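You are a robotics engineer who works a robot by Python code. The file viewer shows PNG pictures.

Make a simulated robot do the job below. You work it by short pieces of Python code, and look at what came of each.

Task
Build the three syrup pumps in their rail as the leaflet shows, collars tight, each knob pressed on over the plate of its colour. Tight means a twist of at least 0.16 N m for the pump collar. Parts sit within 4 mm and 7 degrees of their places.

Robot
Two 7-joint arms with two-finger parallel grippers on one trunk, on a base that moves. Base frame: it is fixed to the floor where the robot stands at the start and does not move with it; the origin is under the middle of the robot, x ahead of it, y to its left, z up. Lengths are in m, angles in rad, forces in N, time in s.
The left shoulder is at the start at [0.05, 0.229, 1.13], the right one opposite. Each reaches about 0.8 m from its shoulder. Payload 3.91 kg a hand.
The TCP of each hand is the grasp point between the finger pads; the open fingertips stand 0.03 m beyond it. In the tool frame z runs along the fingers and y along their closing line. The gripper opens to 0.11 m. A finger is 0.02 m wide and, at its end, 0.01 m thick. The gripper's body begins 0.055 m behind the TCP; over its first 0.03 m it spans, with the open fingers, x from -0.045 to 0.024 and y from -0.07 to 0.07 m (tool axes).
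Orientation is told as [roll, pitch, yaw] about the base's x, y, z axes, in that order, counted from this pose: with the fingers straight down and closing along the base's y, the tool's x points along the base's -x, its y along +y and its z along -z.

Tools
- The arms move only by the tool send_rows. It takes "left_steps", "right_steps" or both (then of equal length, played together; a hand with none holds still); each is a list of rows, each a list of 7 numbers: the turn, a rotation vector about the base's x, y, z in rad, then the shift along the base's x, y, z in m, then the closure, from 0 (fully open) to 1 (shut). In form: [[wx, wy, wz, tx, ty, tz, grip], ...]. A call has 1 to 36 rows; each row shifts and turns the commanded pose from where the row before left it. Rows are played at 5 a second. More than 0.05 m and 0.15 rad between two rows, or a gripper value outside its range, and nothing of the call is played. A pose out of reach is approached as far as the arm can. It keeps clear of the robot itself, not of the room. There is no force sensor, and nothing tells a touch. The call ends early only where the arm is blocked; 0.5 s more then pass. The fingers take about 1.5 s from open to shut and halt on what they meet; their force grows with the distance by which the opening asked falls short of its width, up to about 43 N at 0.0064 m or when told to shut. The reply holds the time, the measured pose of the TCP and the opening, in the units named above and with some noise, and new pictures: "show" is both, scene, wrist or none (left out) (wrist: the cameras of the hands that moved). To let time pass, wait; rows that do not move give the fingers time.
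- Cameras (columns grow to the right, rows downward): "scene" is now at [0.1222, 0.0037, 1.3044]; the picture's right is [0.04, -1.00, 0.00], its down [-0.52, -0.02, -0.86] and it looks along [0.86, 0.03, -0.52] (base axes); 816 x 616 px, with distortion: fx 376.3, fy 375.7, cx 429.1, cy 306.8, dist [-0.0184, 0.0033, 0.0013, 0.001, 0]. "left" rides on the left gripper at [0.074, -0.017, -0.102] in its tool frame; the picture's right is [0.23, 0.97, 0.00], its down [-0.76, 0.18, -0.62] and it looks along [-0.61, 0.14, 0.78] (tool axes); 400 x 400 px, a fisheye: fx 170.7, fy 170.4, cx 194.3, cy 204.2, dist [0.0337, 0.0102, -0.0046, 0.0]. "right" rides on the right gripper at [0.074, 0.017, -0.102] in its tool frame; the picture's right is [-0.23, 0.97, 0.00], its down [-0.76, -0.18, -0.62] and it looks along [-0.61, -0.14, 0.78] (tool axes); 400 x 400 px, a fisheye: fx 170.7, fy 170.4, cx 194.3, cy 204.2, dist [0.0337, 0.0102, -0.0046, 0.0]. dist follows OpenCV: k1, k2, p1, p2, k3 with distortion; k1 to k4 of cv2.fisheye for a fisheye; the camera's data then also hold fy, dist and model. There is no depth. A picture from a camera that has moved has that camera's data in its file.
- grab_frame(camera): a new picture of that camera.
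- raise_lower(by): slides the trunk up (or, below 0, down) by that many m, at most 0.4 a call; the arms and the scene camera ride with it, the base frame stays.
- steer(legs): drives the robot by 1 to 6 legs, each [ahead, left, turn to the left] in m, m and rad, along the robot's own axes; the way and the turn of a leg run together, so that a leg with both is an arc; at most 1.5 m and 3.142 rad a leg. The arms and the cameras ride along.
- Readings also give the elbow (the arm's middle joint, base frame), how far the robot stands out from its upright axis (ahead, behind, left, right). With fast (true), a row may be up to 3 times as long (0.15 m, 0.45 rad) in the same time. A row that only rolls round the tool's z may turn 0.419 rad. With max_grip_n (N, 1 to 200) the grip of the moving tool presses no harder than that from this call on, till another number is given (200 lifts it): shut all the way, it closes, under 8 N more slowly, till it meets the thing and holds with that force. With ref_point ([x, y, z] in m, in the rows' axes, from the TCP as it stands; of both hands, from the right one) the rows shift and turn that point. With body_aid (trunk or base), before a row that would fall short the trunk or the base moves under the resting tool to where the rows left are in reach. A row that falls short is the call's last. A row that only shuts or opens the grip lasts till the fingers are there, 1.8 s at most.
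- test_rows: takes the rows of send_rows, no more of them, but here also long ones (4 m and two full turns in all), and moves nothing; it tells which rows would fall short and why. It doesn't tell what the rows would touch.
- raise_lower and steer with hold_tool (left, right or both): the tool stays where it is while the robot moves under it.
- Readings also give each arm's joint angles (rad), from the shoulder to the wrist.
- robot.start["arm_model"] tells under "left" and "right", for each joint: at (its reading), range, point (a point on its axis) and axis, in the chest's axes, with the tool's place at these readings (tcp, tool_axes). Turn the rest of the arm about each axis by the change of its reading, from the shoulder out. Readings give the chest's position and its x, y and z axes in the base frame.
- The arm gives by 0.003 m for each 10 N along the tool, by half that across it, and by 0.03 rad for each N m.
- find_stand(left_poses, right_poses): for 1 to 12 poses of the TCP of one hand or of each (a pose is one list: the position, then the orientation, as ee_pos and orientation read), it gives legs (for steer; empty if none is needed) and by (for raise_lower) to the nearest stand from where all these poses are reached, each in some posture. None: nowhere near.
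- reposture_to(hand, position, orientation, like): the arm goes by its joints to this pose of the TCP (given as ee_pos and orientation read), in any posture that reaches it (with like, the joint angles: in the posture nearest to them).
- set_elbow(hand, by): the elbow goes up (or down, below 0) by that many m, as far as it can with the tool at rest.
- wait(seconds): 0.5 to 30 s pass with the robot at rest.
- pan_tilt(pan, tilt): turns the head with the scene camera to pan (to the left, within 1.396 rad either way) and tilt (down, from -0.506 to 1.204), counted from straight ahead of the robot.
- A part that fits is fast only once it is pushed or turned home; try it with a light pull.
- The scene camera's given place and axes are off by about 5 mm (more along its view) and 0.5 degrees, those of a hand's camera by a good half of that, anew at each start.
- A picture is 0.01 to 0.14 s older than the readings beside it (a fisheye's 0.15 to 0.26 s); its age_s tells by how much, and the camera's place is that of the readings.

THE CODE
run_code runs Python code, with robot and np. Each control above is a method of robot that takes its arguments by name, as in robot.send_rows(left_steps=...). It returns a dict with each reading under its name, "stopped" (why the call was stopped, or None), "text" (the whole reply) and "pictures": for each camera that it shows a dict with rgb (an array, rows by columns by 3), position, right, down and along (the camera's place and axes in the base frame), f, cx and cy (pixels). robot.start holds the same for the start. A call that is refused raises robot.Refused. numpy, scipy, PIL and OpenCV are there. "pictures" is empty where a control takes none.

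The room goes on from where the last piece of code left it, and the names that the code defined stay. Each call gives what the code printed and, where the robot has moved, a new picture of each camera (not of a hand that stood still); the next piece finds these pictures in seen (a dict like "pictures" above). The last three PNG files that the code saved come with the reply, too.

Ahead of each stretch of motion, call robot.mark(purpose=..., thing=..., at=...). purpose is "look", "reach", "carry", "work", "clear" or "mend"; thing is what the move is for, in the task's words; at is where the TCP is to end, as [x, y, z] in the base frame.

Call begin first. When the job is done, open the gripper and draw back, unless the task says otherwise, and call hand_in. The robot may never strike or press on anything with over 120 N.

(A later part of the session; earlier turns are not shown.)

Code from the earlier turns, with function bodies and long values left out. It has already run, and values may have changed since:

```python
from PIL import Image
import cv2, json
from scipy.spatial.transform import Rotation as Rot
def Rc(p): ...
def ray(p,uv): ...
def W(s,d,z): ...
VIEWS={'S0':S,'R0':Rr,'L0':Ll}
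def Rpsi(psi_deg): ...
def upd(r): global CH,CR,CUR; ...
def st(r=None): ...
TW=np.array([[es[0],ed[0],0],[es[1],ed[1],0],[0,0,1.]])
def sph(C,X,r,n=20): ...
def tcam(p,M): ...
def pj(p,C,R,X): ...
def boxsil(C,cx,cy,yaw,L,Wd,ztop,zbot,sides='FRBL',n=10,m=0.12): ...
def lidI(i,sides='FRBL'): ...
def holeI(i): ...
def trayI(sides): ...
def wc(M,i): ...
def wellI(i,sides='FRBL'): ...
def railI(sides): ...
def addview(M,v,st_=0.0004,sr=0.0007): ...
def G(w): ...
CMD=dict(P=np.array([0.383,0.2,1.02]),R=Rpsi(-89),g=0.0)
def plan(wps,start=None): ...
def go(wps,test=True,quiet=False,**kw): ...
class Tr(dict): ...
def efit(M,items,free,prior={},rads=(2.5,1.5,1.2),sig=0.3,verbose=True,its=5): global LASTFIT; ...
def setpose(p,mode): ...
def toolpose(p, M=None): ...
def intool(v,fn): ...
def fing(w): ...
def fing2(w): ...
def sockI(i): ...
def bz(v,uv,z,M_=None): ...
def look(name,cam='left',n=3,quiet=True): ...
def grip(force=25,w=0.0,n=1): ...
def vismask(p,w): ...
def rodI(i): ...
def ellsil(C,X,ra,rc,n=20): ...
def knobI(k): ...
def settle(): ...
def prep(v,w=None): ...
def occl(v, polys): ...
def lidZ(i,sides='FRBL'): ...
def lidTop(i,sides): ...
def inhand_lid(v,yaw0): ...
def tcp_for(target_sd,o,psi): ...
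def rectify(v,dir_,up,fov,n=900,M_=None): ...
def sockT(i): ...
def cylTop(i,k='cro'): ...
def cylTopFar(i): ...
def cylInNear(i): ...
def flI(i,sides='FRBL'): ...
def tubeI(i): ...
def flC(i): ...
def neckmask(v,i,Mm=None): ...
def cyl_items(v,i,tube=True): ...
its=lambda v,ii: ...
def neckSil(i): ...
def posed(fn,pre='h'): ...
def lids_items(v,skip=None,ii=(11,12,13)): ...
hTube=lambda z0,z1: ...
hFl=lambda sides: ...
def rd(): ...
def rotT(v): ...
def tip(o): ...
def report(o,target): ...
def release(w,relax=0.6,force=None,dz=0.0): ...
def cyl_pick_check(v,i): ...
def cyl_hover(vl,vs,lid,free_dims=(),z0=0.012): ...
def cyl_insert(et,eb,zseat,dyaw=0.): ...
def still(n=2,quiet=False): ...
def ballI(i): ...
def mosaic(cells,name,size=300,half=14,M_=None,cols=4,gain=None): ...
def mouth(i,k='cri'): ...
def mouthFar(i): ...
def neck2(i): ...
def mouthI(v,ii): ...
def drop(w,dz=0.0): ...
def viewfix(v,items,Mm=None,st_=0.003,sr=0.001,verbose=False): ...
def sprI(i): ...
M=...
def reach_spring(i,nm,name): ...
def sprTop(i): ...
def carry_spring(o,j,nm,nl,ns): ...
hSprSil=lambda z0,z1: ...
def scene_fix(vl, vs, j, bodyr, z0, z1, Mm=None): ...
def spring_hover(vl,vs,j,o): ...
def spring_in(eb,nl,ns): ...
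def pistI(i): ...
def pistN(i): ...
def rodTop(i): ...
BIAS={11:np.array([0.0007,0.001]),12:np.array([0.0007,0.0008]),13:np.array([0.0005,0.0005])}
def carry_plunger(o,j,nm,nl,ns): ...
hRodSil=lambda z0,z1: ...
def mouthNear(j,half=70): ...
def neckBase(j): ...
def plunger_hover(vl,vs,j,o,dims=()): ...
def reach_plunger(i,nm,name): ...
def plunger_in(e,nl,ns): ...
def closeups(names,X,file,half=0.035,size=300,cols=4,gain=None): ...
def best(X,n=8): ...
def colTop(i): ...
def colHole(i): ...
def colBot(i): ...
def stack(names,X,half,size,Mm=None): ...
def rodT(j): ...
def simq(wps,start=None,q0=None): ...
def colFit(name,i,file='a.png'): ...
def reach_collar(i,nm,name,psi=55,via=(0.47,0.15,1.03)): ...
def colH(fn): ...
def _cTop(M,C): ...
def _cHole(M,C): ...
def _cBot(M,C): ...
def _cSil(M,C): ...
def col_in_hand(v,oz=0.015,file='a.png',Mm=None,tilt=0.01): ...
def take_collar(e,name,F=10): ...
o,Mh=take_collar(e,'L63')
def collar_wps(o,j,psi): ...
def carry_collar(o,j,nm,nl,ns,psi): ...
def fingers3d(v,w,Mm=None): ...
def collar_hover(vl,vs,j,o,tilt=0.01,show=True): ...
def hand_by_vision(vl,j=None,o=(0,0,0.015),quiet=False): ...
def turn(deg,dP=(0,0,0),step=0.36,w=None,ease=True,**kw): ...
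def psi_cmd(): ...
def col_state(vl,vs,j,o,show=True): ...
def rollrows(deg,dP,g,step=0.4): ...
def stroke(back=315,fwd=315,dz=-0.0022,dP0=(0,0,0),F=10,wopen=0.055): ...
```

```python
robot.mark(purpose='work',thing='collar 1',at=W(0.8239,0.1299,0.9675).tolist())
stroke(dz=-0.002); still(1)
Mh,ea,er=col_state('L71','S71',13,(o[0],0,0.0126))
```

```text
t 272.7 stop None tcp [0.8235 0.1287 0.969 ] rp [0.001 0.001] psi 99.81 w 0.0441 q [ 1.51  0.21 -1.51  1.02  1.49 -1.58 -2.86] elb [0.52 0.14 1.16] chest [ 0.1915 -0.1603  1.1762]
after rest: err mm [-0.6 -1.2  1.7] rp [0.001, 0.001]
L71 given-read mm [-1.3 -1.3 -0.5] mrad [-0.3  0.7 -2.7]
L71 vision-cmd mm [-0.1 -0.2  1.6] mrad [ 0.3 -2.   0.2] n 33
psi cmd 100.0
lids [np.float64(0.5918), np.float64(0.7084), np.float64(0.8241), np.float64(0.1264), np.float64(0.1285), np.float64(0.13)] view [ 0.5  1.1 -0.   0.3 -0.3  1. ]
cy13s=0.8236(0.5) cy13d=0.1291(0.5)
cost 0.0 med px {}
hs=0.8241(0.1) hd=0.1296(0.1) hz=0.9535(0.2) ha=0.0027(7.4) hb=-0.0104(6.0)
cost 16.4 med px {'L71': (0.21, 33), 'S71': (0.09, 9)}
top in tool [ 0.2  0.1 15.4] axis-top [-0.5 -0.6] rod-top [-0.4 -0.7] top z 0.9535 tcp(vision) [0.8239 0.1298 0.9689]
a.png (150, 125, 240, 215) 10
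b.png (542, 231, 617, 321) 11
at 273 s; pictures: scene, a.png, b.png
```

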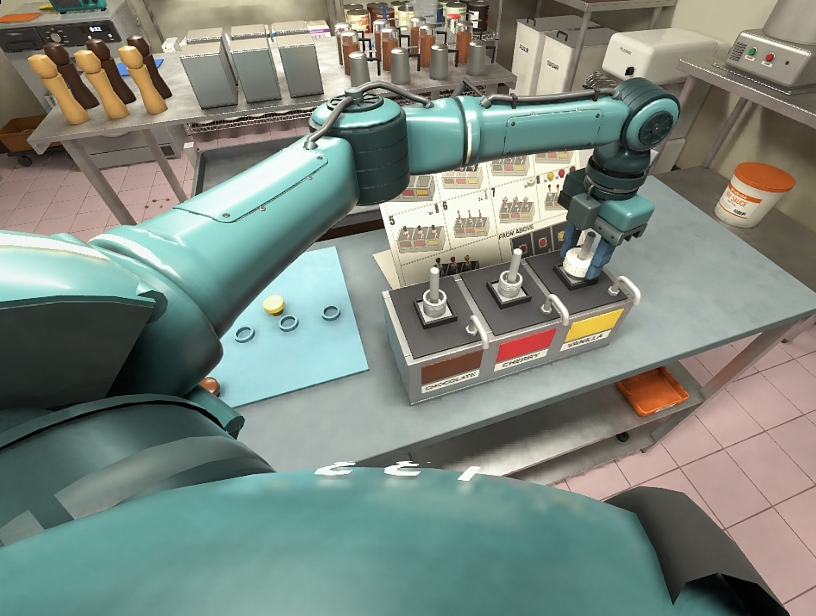

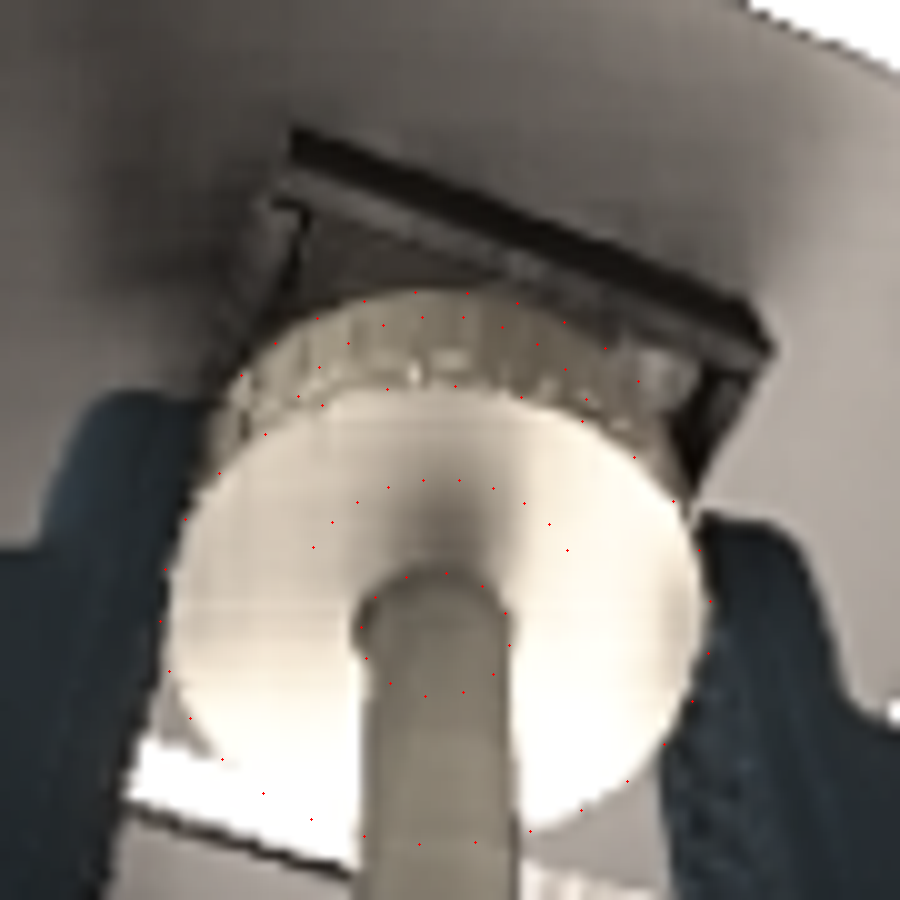

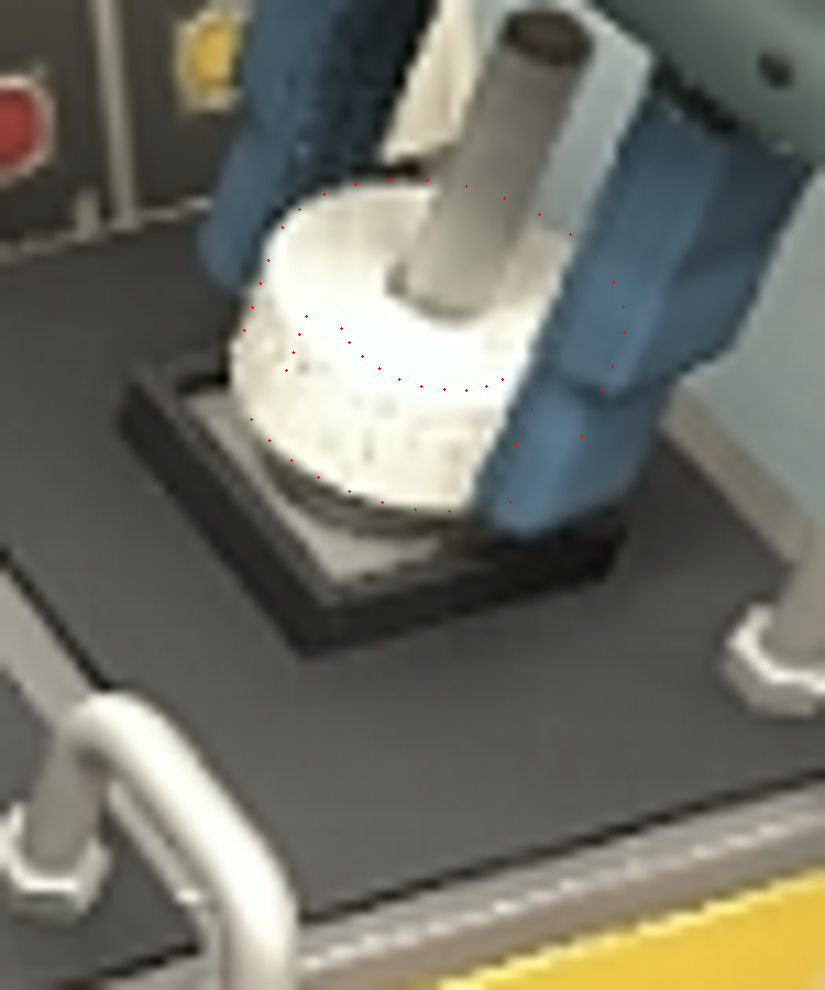

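```python
robot.mark(purpose='work',thing='collar 1',at=W(0.8239,0.1299,0.9655).tolist())
stroke(dz=-0.0018); still(1)
Mh,ea,er=col_state('L72','S72',13,(o[0],0,0.014))
```

```text
t 281.8 stop None tcp [0.8213 0.1299 0.9675] rp [0.002 0.003] psi 100.21 w 0.0427 q [ 1.51  0.21 -1.52  1.03  1.5  -1.57 -2.85] elb [0.52 0.14 1.16] chest [ 0.1922 -0.1589  1.1738]
after rest: err mm [-2.7 -0.   1.9] rp [0.002, 0.003]
L72 given-read mm [-0.7  0.9  0.5] mrad [ 1.5 -1.7  0.1]
L72 vision-cmd mm [-1.9 -0.1  1.6] mrad [-0.7 -4.5  9.3] n 32
psi cmd 100.0
lids [np.float64(0.5916), np.float64(0.7081), np.float64(0.8246), np.float64(0.1263), np.float64(0.1285), np.float64(0.1302)] view [ 1.1  0.2 -0.4  0.1 -0.5  1.5]
cy13s=0.8236(0.5) cy13d=0.1291(0.5)
cost 0.0 med px {}
hs=0.8246(0.1) hd=0.1303(0.1) hz=0.9522(0.2) ha=0.0020(7.6) hb=-0.0069(6.2)
cost 20.3 med px {'L72': (0.44, 29), 'S72': (0.13, 9)}
top in tool [ 2.1 -0.  14.8] axis-top [-1.  -1.3] rod-top [-0.9 -1.4] top z 0.9522 tcp(vision) [0.8225 0.1299 0.967 ]
a.png (150, 125, 240, 215) 10
b.png (542, 231, 617, 321) 11
at 282 s; pictures: scene, a.png, b.png
```

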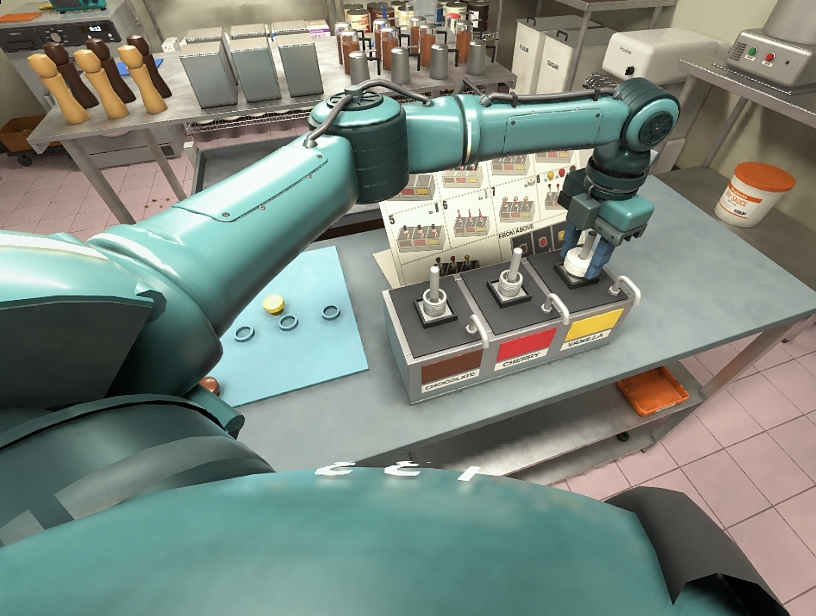

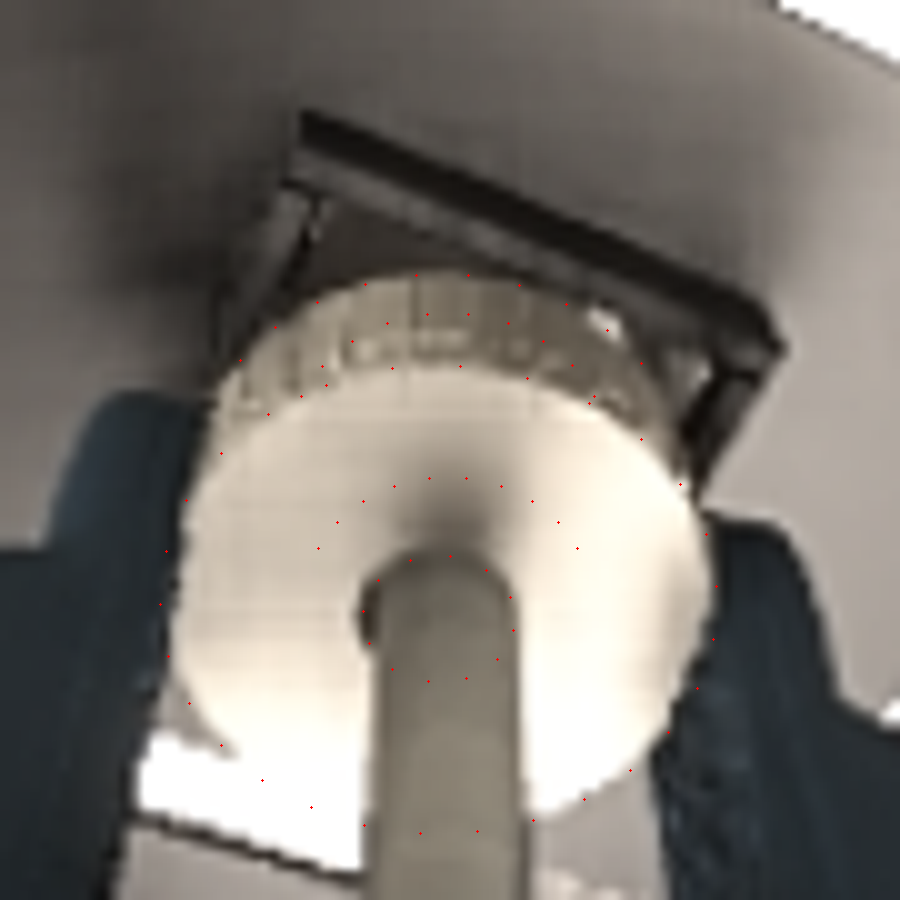

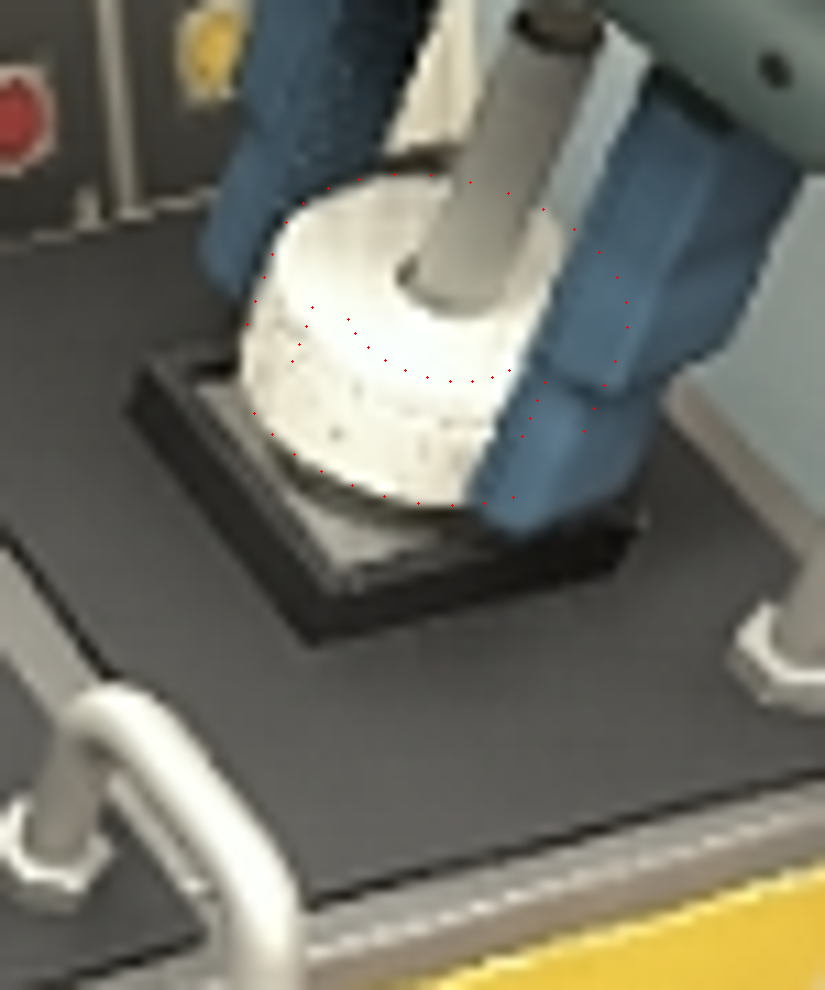

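```python
def relrot(va,vb,show=None):
    # turn of the hand camera between two views, from far features (floor, table, leaflet)
    a,b=VIEWS[va],VIEWS[vb]; ga,gb=[cv2.cvtColor(p['img'].astype(np.float32),cv2.COLOR_RGB2GRAY) for p in (a,b)]
    nrm=lambda g:np.clip(128+60*(g-cv2.GaussianBlur(g,(0,0),6))/(np.sqrt(cv2.GaussianBlur((g-cv2.GaussianBlur(g,(0,0),6))**2,(0,0),8))+4),0,255).astype(np.uint8)
    ga,gb=nrm(ga),nrm(gb); m=np.zeros(ga.shape,np.uint8); cv2.circle(m,(194,204),180,255,-1); m[205:,25:340]=0; m[150:,130:260]=0
    pts=cv2.goodFeaturesToTrack(ga,400,0.03,5,mask=m); q,s_,_=cv2.calcOpticalFlowPyrLK(ga,gb,pts,None,winSize=(15,15),maxLevel=2); pts=pts[s_[:,0]>0,0]; q=q[s_[:,0]>0,0]
    C,R=tcam(a,M); X=[];U=[]
    for u,v in zip(pts,q):
        x=bz(va,u,0.7915); d=x-C
        if d[2]>=0 or (x-C)@(R@(Rc(a).T@ray(a,np.array(u,float))))<0: continue
        if 0.51<bz(va,u,0.91)[0]<0.92 and 0.0<bz(va,u,0.91)[1]<0.215: continue
        if x[1]<-0.02: x=bz(va,u,0.0)
        elif x[1]>0.27 and 0.5<x[0]<1.0: t=(0.27+0.45*(C[2]-0.7915)-C[1])/(d[1]-0.45*d[2]); x=C+t*d
        X.append(x);U.append(v)
    X=np.array(X);U=np.array(U)
    from scipy.optimize import least_squares
    f=lambda p:(pj(b,C+p[:3],Rot.from_rotvec(p[3:]).as_matrix()@R,X)-U).ravel()
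    s=least_squares(f,np.zeros(6),loss='cauchy',f_scale=0.15,x_scale=1e-3); print(va,'->',vb,'n',len(X),'shift mm',(s.x[:3]*1e3).round(1),'turn mrad',(s.x[3:]*1e3).round(1),'med px',np.median(np.abs(s.fun)).round(2)); return s.x
relrot('L70','L71'); relrot('L71','L72')
robot.mark(purpose='clear',thing='collar 1',at=W(0.8239,0.1299,1.05).tolist())
drop(0.056); look('L73',n=5); look('S73','scene',n=4); prep('L73'); relrot('L72','L73'); hand_by_vision('L73')
Mh,ea,er=collar_hover('L73','S73',13,(0.0005,0,0.0135))
```

```text
L70 -> L71 n 156 shift mm [-0.  -0.5 -0.2] turn mrad [ 1.6 -1.1 -0.5] med px 0.03
L71 -> L72 n 148 shift mm [-0.6 -0.3 -1.3] turn mrad [1.4 0.  2.9] med px 0.04
t 283.7 stop None tcp [0.8215 0.1291 0.9661] rp [0.002 0.   ] psi 99.76 w 0.056 q [ 1.51  0.21 -1.52  1.03  1.5  -1.57 -2.86] elb [0.52 0.14 1.16] chest [ 0.1922 -0.1588  1.1738]
L73 given-read mm [-1.6 -0.2  0.4] mrad [ 1.4  0.2 -3.2]
L72 -> L73 n 159 shift mm [ 0.2 -0.2 -0.1] turn mrad [ 0.1  0.6 -4.1] med px 0.04
L73 vision-cmd mm [-1.6 -0.4  1. ] mrad [-1.5 -2.7  2.4] n 32
lids [np.float64(0.5916), np.float64(0.7081), np.float64(0.8246), np.float64(0.1264), np.float64(0.1285), np.float64(0.1301)] view [ 0.9  0.5  0.4  0.3 -0.5  1.6]
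cy13s=0.8236(0.5) cy13d=0.1291(0.5)
cost 0.0 med px {}
hs=0.8251(0.1) hd=0.1296(0.1) hz=0.9520(0.1) ha=0.0041(6.6) hb=-0.0077(5.9)
cost 24.0 med px {'L73': (0.25, 38), 'S73': (0.23, 14)}
top in tool [ 2.5  0.3 14.5] axis-top [-1.5 -0.5] rod-top [-1.3 -0.6] top z 0.952 tcp(vision) [0.8226 0.1295 0.9665]
a.png (150, 125, 240, 215) 10
b.png (543, 231, 618, 321) 11
at 284 s; pictures: scene, left, a.png, b.png
```

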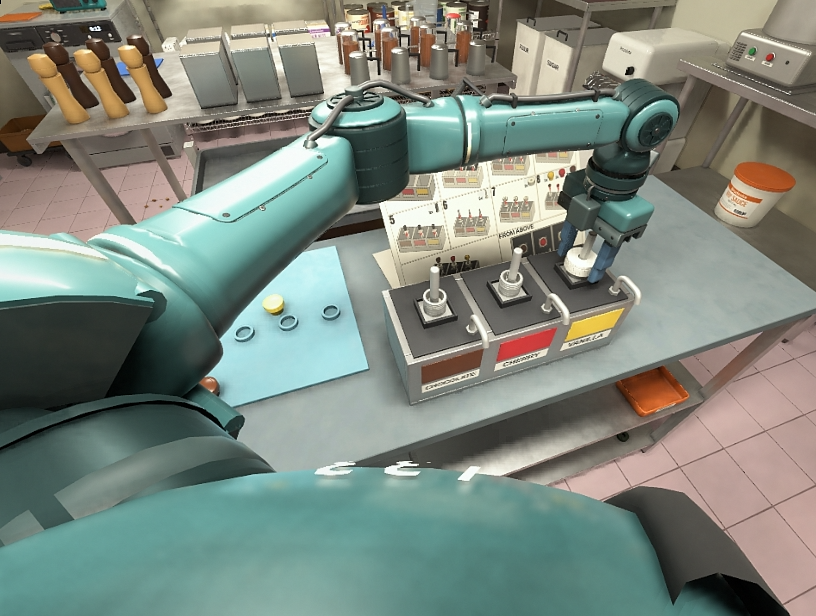

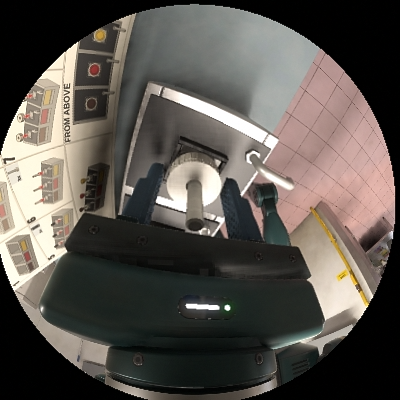

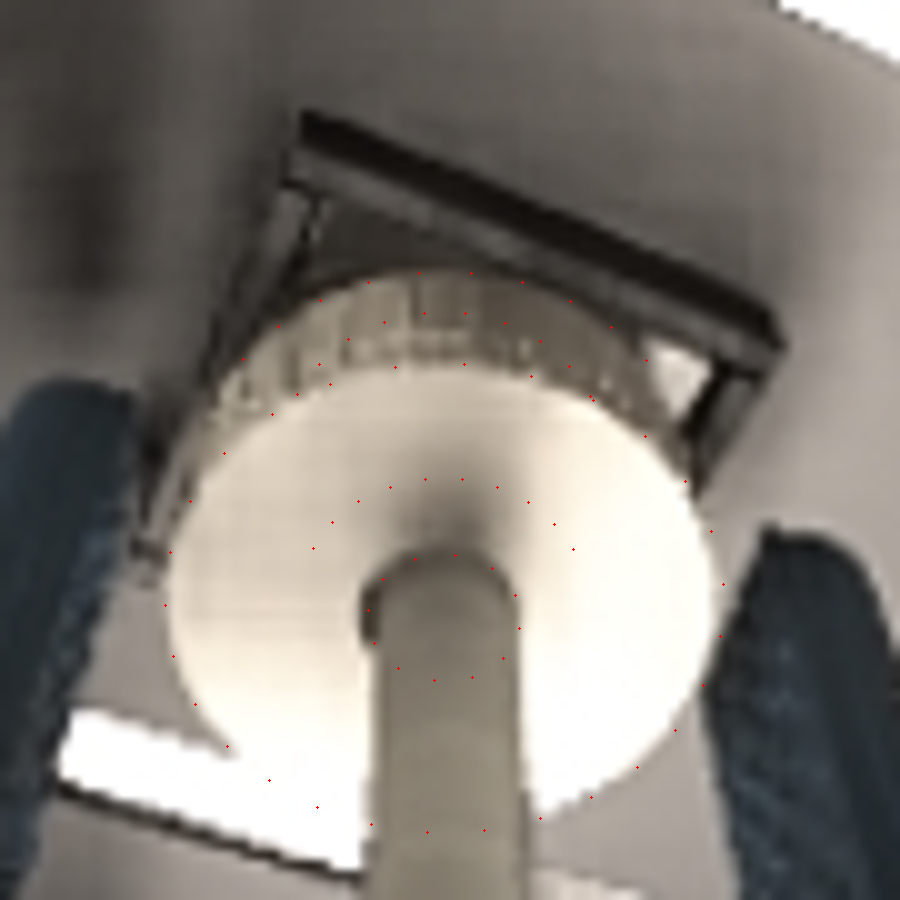

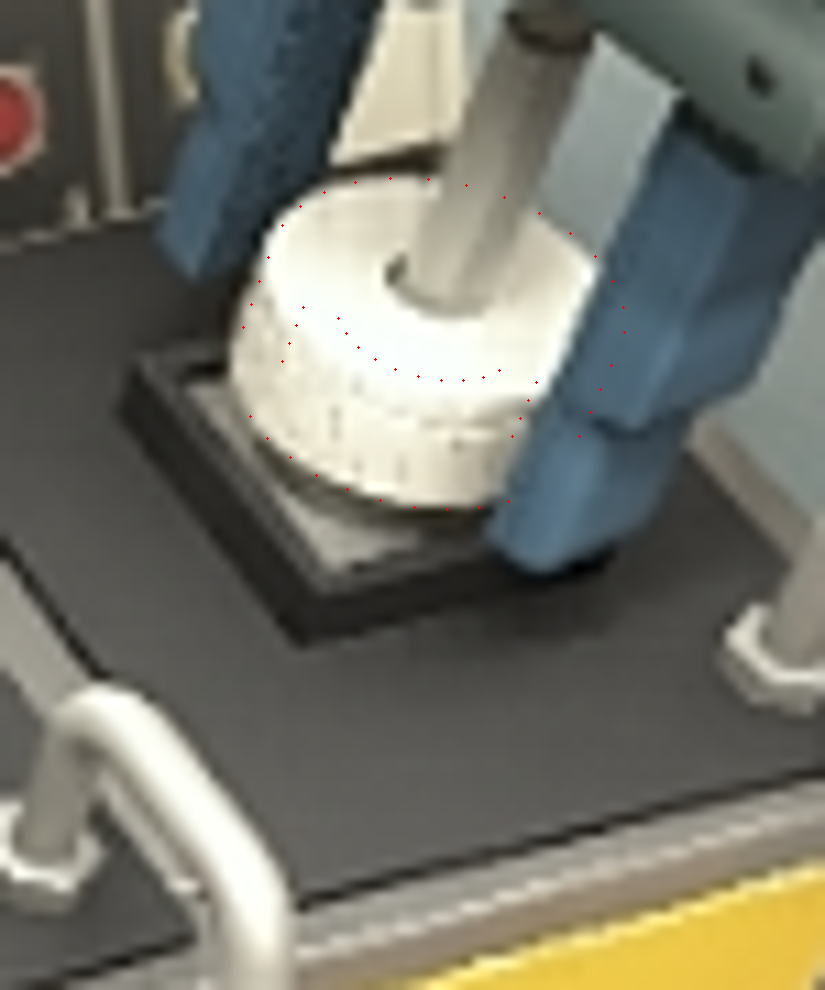

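```python
robot.mark(purpose='work',thing='collar 1',at=W(0.825,0.1301,0.9655).tolist())
go_=CMD['g']; dP0=np.array([0.0012,0.0002,0])
rows=rollrows(50,dP0,go_)+[[0,0,0,0,0,0,1.0]]+rollrows(-50,(0,0,0),1.0,0.2)
t=robot.test_rows(left_steps=rows); assert 'every row is in reach' in t['text'],t['text']
r=upd(robot.send_rows(left_steps=rows,max_grip_n=20,show='wrist')); CMD.update(P=CMD['P']+dP0,g=1.0); st(); print(r['left_orientation'],r['left_joint angles'])
look('L74a',n=2); still(1); print(CUR['left_orientation'],CUR['left_joint angles'])
look('L74',n=5); prep('L74'); relrot('L73','L74a'); relrot('L73','L74'); hand_by_vision('L74')
a=np.concatenate([np.array(Image.fromarray(VIEWS[v]['rgb']).crop((160,135,230,200)).resize((560,520),Image.BICUBIC)) for v in ('L73','L74')],1); Image.fromarray(a).save('a.png')
```

```text
t 287.6 stop None tcp [0.8254 0.13   0.9664] rp [0.005 0.005] psi 101.13 w 0.0424 q [ 1.51  0.21 -1.51  1.01  1.5  -1.57 -2.84] elb [0.52 0.14 1.16] chest [ 0.1913 -0.1587  1.1741]
[0.005, 0.005, 1.978] [1.511, 0.206, -1.513, 1.012, 1.501, -1.574, -2.845]
L74a given-read mm [-1.1 -0.3  0.1] mrad [ 1.4 -5.   0.6]
after rest: err mm [ 0.3 -0.1  0.9] rp [0.005, 0.003]
[0.005, 0.003, 1.978] [1.511, 0.206, -1.513, 1.012, 1.501, -1.574, -2.845]
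L74 given-read mm [-1.3 -0.4 -0.1] mrad [ 0.9 -3.1  1.1]
L73 -> L74a n 152 shift mm [ 0.8  2.5 -0.5] turn mrad [-2.4 -2.6 24.5] med px 0.06
L73 -> L74 n 152 shift mm [ 1.   2.5 -0.5] turn mrad [-3.7 -2.7 21.5] med px 0.06
L74 vision-cmd mm [-0.6  0.1  0.5] mrad [-4.1 -4.7 23.4] n 33
at 288 s; pictures: scene, left, a.png
```

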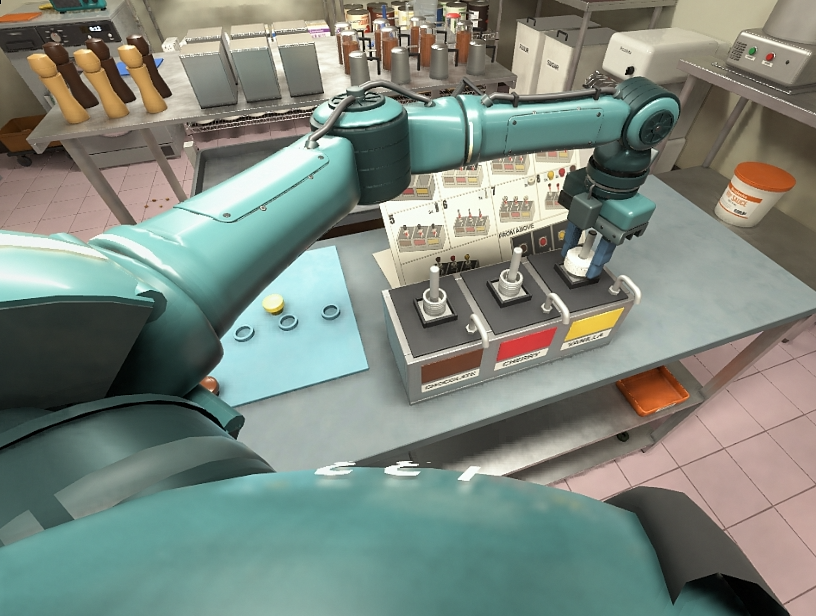

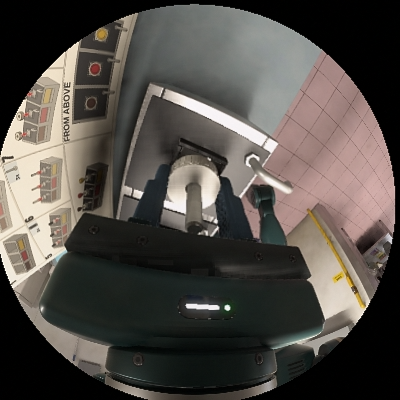

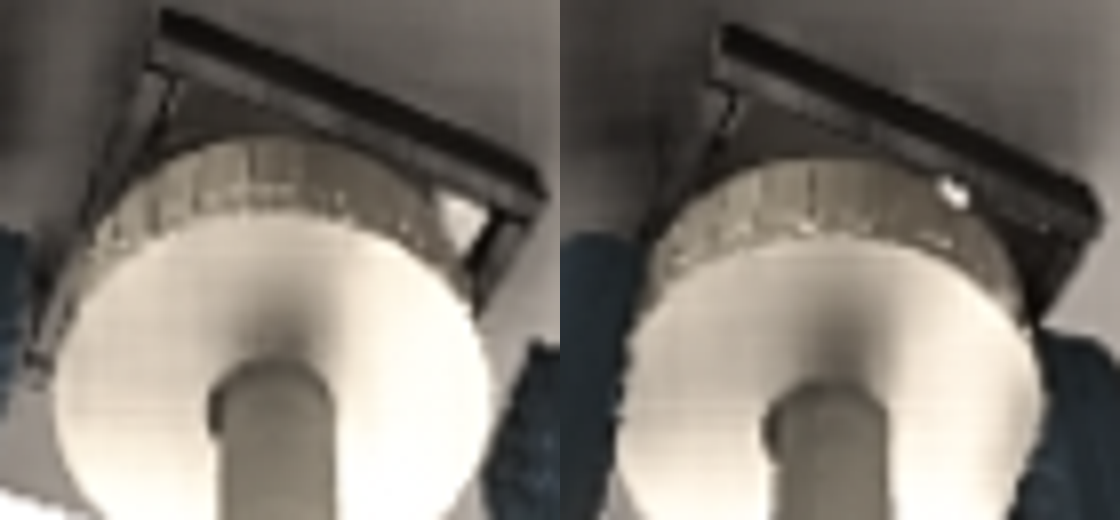

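```python
robot.mark(purpose='clear',thing='collar 1',at=W(0.825,0.1301,1.05).tolist())
drop(0.056); look('L75',n=5); look('S75','scene',n=4); prep('L75'); relrot('L74','L75'); hand_by_vision('L75')
Mh,ea,er=collar_hover('L75','S75',13,(0.0005,0,0.0135))
def reach_wps(t,psi0,psi1,zend,w,zl=1.052):
    # psi0, psi1: unwrapped yaw now and at the end; the turn is spread over the whole way
    P=CMD['P'].copy(); pts=[(P[0],P[1],zl),(0.49,0.145,zl-0.004),(t[0],t[1],0.905),(t[0],t[1],zend)]
    L=np.linalg.norm(np.diff(np.array([P]+pts[:3]),axis=0),axis=1)*[1.5,1,1]; f=np.r_[0,np.cumsum(L)/L.sum()]; ps=psi0+(psi1-psi0)*f
    ex=[dict(v=0.025,b=0.012),dict(b=0.05),dict(w=w,b=0.03)]
    return [dict(P=pts[i],psi=ps[i+1],rv=(0,0,np.radians(ps[i+1]-ps[i])),**ex[i]) for i in range(3)]+[dict(P=pts[3],v=0.018)]
t=np.array([M['c1s'],M['c1d']])+[0.0003,0.0]
for p1 in (-125,-50):
    rows,Q=simq(reach_wps(t,-260,p1,0.852,0.058)); print(len(rows),Q[:,6].round(2),Q[-1].round(2),robot.test_rows(left_steps=rows)['text'])
```

```text
t 288.9 stop None tcp [0.8261 0.1317 0.9661] rp [ 0.003 -0.005] psi 100.04 w 0.0562 q [ 1.51  0.2  -1.52  1.    1.5  -1.58 -2.87] elb [0.52 0.14 1.15] chest [ 0.1915 -0.1585  1.1741]
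L75 given-read mm [-2.9  1.2 -1.3] mrad [ 2.4 -2.4 -0.4]
L74 -> L75 n 139 shift mm [ 0.7 -0.4 -0.8] turn mrad [  2.6   7.8 -17.7] med px 0.05
L75 vision-cmd mm [-0.8  1.2  0.5] mrad [-4.1  4.6  5.6] n 30
lids [np.float64(0.5918), np.float64(0.7082), np.float64(0.8246), np.float64(0.1263), np.float64(0.1284), np.float64(0.1303)] view [-1.5  0.1  0.1  0.2  0.3  1.4]
cy13s=0.8236(0.5) cy13d=0.1291(0.5)
cost 0.0 med px {}
hs=0.8252(0.1) hd=0.1301(0.1) hz=0.9517(0.1) ha=0.0050(6.5) hb=-0.0047(5.9)
cost 20.4 med px {'L75': (0.23, 38), 'S75': (0.14, 14)}
top in tool [ 0.3  1.6 14.5] axis-top [-1.6 -1. ] rod-top [-1.4 -1.1] top z 0.9517 tcp(vision) [0.8246 0.1317 0.9662]
a.png (150, 125, 240, 215) 10
b.png (542, 231, 617, 321) 11
26 [-2.87 -2.81 -2.71 -2.61 -2.51 -2.34 -2.16 -2.   -1.86 -1.73 -1.63 -1.54 -1.48 -1.45 -1.44 -1.46 -1.49 -1.54 -1.6  -1.65 -1.69 -1.73 -1.75 -1.75 -1.75 -1.73
 -1.73] [ 1.41  2.45 -2.02  2.03  1.43 -1.01 -1.73  0.  ] every row is in reach
31 [-2.87 -2.77 -2.64 -2.5  -2.37 -2.2  -2.   -1.81 -1.64 -1.48 -1.33 -1.19 -1.06 -0.95 -0.85 -0.76 -0.69 -0.64 -0.6  -0.58 -0.56 -0.56 -0.55 -0.54 -0.53 -0.52
 -0.5  -0.47 -0.45 -0.44 -0.43 -0.42] [ 1.41  2.45 -2.02  2.03  1.43 -1.02 -0.42  0.  ] every row is in reach
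at 289 s; pictures: scene, left, a.png, b.png
```

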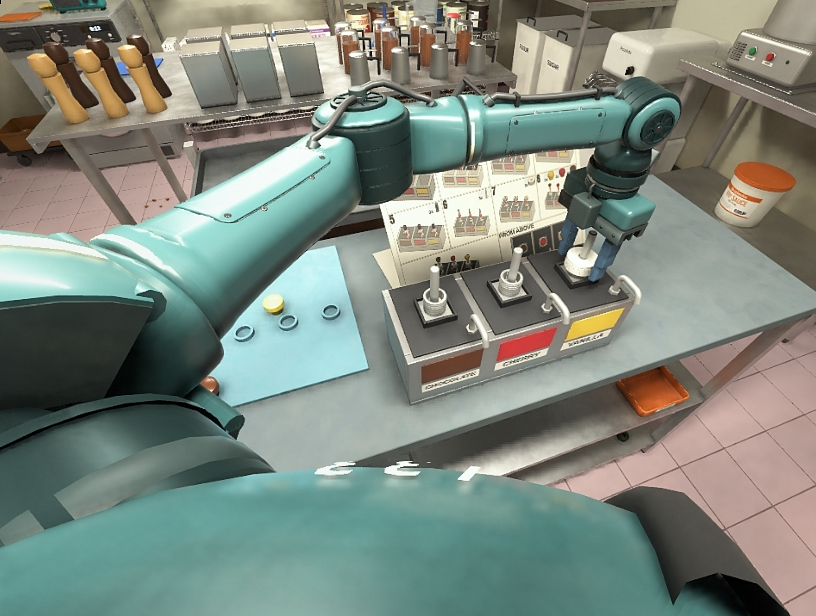

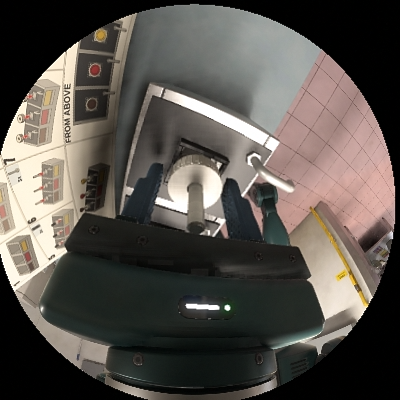

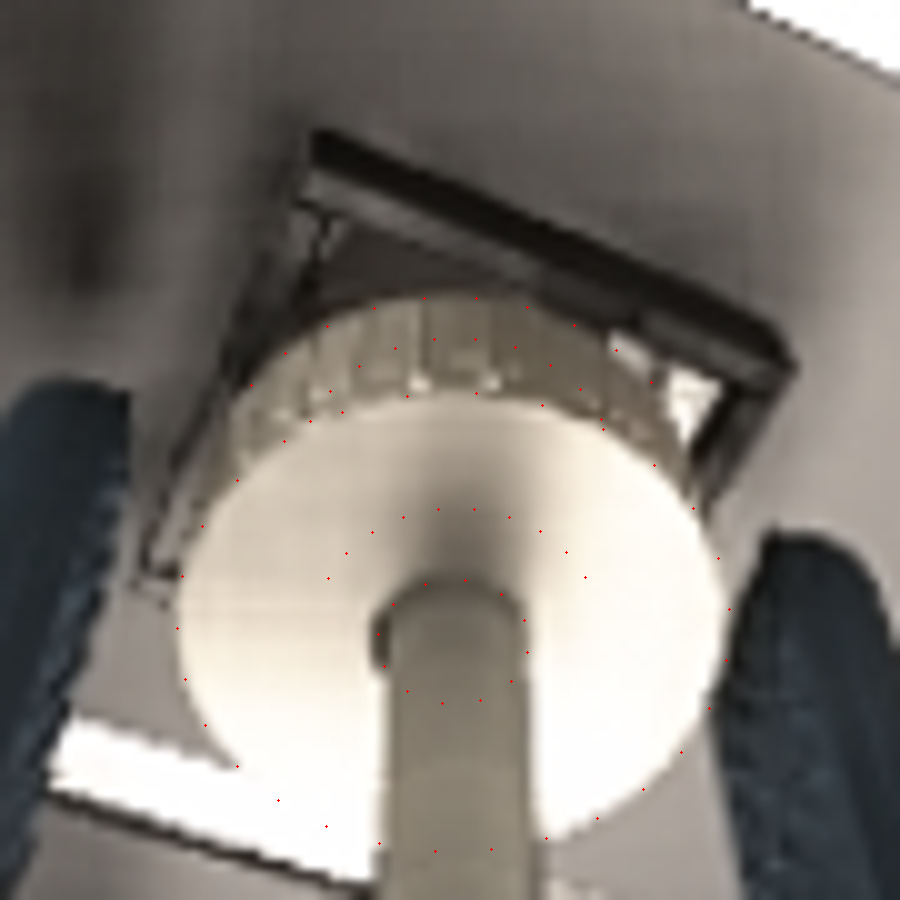

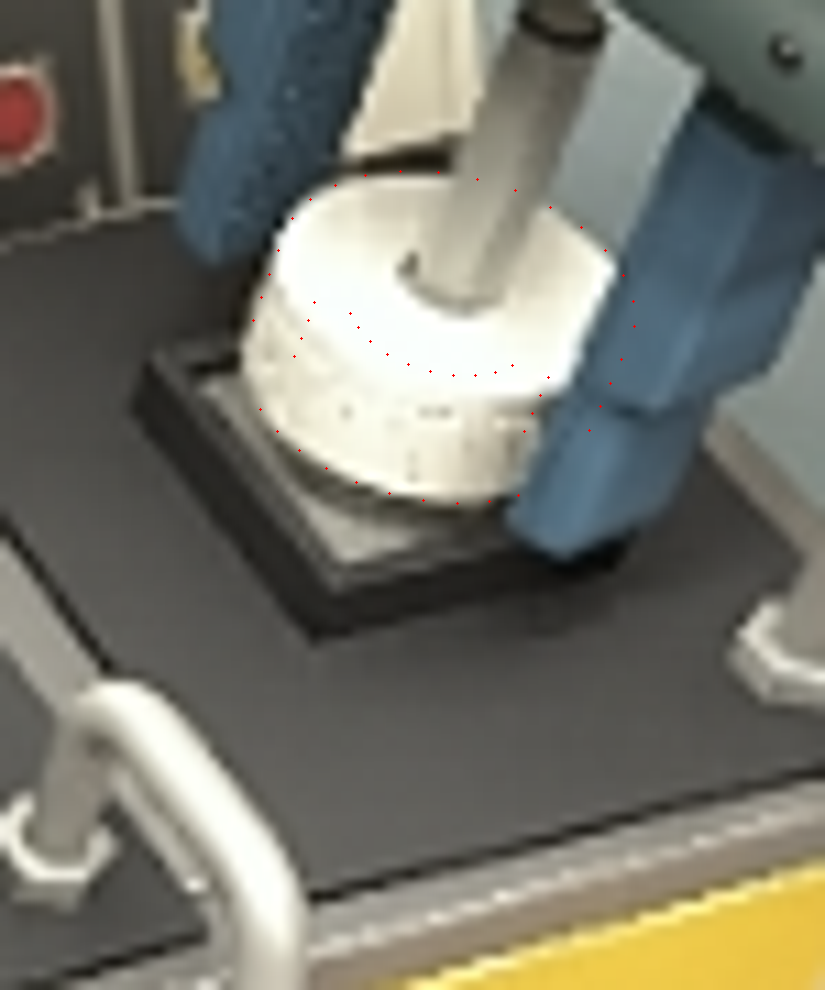

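```python
def reach_collar2(i,nm,name,psi0,psi1):
    t=np.array([M['c%ds'%i],M['c%dd'%i]])+[0.0003,0.0]
    robot.mark(purpose='reach',thing=nm,at=W(t[0],t[1],0.831).tolist())
    go(reach_wps(t,psi0,psi1,0.852,0.058)); still(); look(name); prep(name)
    return colFit(name,i)
e,o=reach_collar2(1,'collar 2','L76',-260,-125)
```

```text
rows 26 cmd [0.101  0.1611 0.852 ] err mm [-0.6  0.1  0.4]
t 294.6 stop None tcp [0.1003 0.1612 0.8524] rp [-0.001 -0.003] psi -125.3 w 0.0576 q [ 1.25  2.4  -2.01  2.03  1.51 -0.89 -1.73] elb [ 0.01 -0.05  1.24] chest [ 0.1921 -0.1596  1.1735]
after rest: err mm [-0.4  0.2  0.7] rp [-0.001, -0.003]
L76 given-read mm [ 0.6 -2.8 -1.3] mrad [-0.3 -1.1 -1.7]
c1s=0.1017(0.1) c1d=0.1613(0.1)
cost 9.4 med px {'L76': (0.19, 38)}
c1s=0.1020(0.1) c1d=0.1612(0.1) coz=0.8154(0.2)
cost 10.9 med px {'L76': (0.15, 48)}
in tool mm [-1.1  0.8 37.3] collar-tcp [  1.5  -0.1 -37.3]
a.png (130, 110, 260, 220) 7
at 295 s; pictures: scene, left, a.png
```

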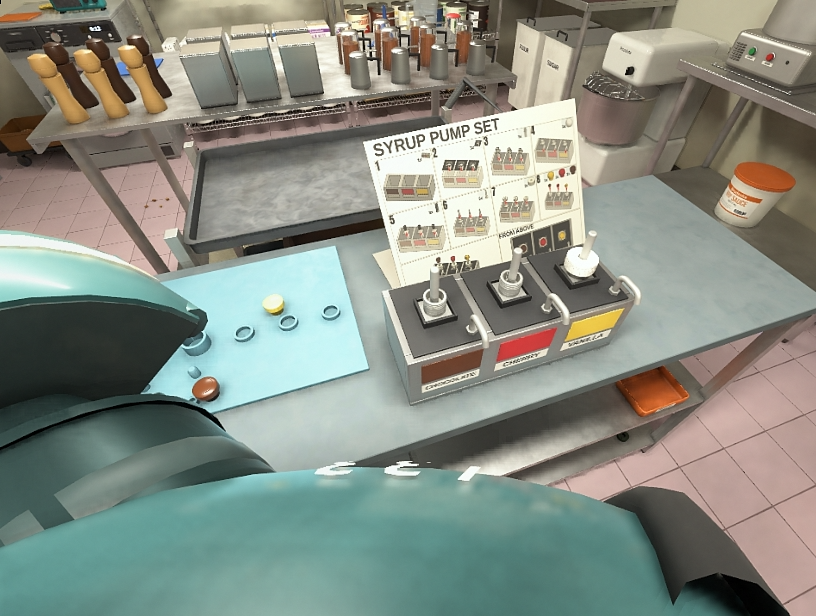

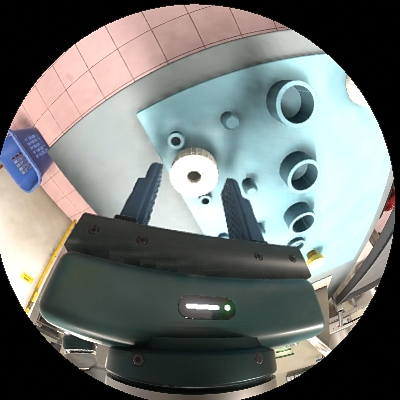

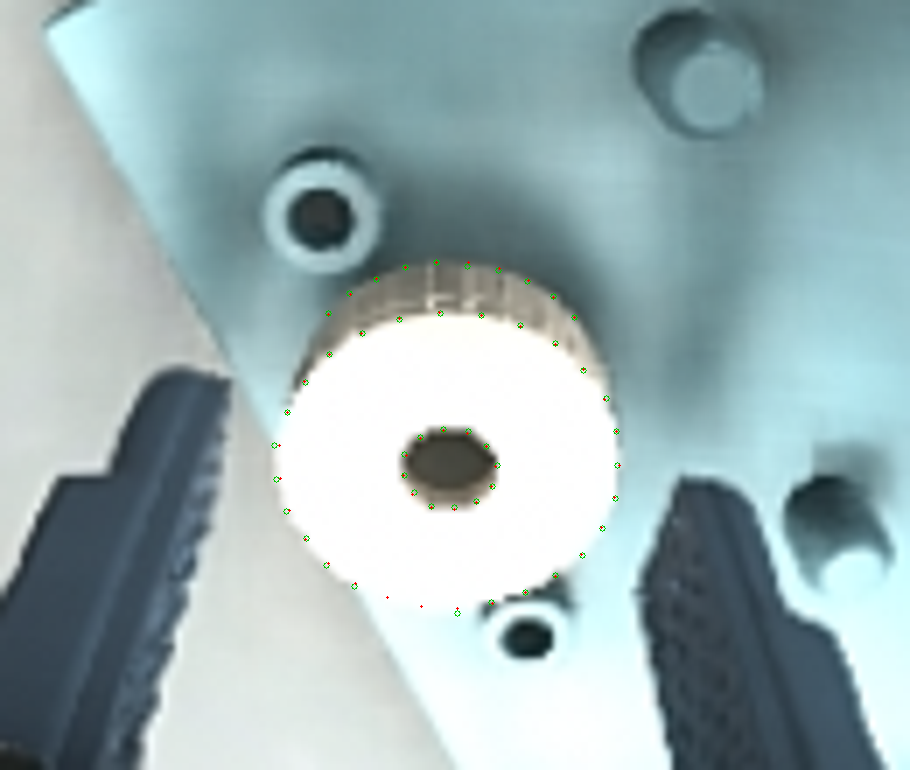

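```python
o,Mh=take_collar(e,'L77')
assert 0.042<CUR['left_width']<0.047 and abs(o[0])<0.0015
def collar_wps(o,j,psi0,psi,zh=1.008):
    t=tcp_for((M['cy%ds'%j],M['cy%dd'%j]),(o[0],0),psi)+BIAS[j]; P=CMD['P'].copy()
    pts=[(P[0],P[1],0.93),(0.50,0.135,1.058),(t[0],t[1],1.058),(t[0],t[1],zh+o[2])]
    L=np.linalg.norm(np.diff(np.array([P]+pts[:3]),axis=0),axis=1)*[0.6,1,1]; f=np.r_[0,np.cumsum(L)/L.sum()]; ps=psi0+(psi-psi0)*f
    ex=[dict(b=0.04),dict(b=0.04),dict(b=0.012)]
    W_=[dict(P=pts[i],psi=ps[i+1],rv=(0,0,np.radians(ps[i+1]-ps[i])),**ex[i]) for i in range(3)]+[dict(P=pts[3],v=0.011)]
    return t,W_
def carry_collar(o,j,nm,nl,ns,psi0,psi):
    t,wps=collar_wps(o,j,psi0,psi); rows,Q=simq(wps); print('max q7',Q[:,6].max().round(2),'end',Q[-1].round(2),len(rows)); assert Q[:,6].max()<2.9
    robot.mark(purpose='carry',thing=nm,at=W(t[0],t[1],0.9605+o[2]).tolist())
    go(wps); still(); look(nl,n=5); look(ns,'scene',n=4); prep(nl)
carry_collar(o,12,'collar 2','L78','S78',-125,50)
Mh,ea,er=collar_hover('L78','S78',12,o)
```

```text
rows 3 cmd [0.1025 0.161  0.8297] err mm [-0.8  0.3  0.9]
t 296.1 stop None tcp [0.1017 0.1613 0.8306] rp [-0.001 -0.003] psi -125.3 w 0.0538 q [ 1.28  2.36 -2.08  2.    1.47 -0.83 -1.7 ] elb [ 0.01 -0.04  1.23] chest [ 0.192  -0.1596  1.1732]
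t 297.3 stop None tcp [0.1017 0.1613 0.8306] rp [-0.001 -0.003] psi -125.3 w 0.0444 q [ 1.28  2.36 -2.08  2.    1.47 -0.83 -1.69] elb [ 0.01 -0.04  1.23] chest [ 0.1921 -0.1596  1.1732]
L77 given-read mm [-0.5 -1.4 -0.9] mrad [-0.9 -1.7 -2.1]
hs=0.1013(0.2) hd=0.1616(0.1) hz=0.8155(0.3) ha=-0.0043(7.0) hb=0.0075(5.9)
cost 10.6 med px {'L77': (0.18, 37)}
top centre in tool mm [ 0.6  0.1 15. ] tilt -0.004 0.007
a.png (140, 125, 250, 220) 8
max q7 2.75 end [ 1.36  0.55 -1.16  1.62  1.4  -1.88  2.75  0.  ] 28
rows 28 cmd [0.7083 0.1289 1.023 ] err mm [-2.8 -0.4 -0.1]
t 303.3 stop None tcp [0.7055 0.1285 1.0229] rp [-0.003  0.002] psi 49.68 w 0.0444 q [ 1.56  0.6  -1.41  1.63  1.57 -1.72  2.76] elb [0.42 0.2  1.17] chest [ 0.191  -0.1583  1.1688]
after rest: err mm [-2.8 -0.4 -0.1] rp [-0.003, 0.002]
L78 given-read mm [-1.6 -0.3 -1.8] mrad [ 1.  -0.4 -2.1]
lids [np.float64(0.5917), np.float64(0.708), np.float64(0.8247), np.float64(0.1264), np.float64(0.1285), np.float64(0.1301)] view [ 0.5  0.6  1.2 -0.3  0.8  2.1]
cy12s=0.7073(0.1) cy12d=0.1281(0.1)
cost 21.1 med px {'L78': (0.43, 18), 'S78': (0.22, 18)}
hs=0.7063(0.1) hd=0.1285(0.1) hz=1.0091(0.2) ha=-0.0068(7.0) hb=-0.0068(5.6)
cost 19.0 med px {'L78': (0.2, 39), 'S78': (0.2, 15)}
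top in tool [ 0.6  0.1 15.1] axis-top [ 1.  -0.4] rod-top [ 1.4 -1.3] top z 1.0091 tcp(vision) [0.7059 0.129  1.0241]
a.png (150, 125, 240, 215) 10
b.png (478, 214, 553, 304) 11
at 304 s; pictures: scene, left, a.png, b.png
```

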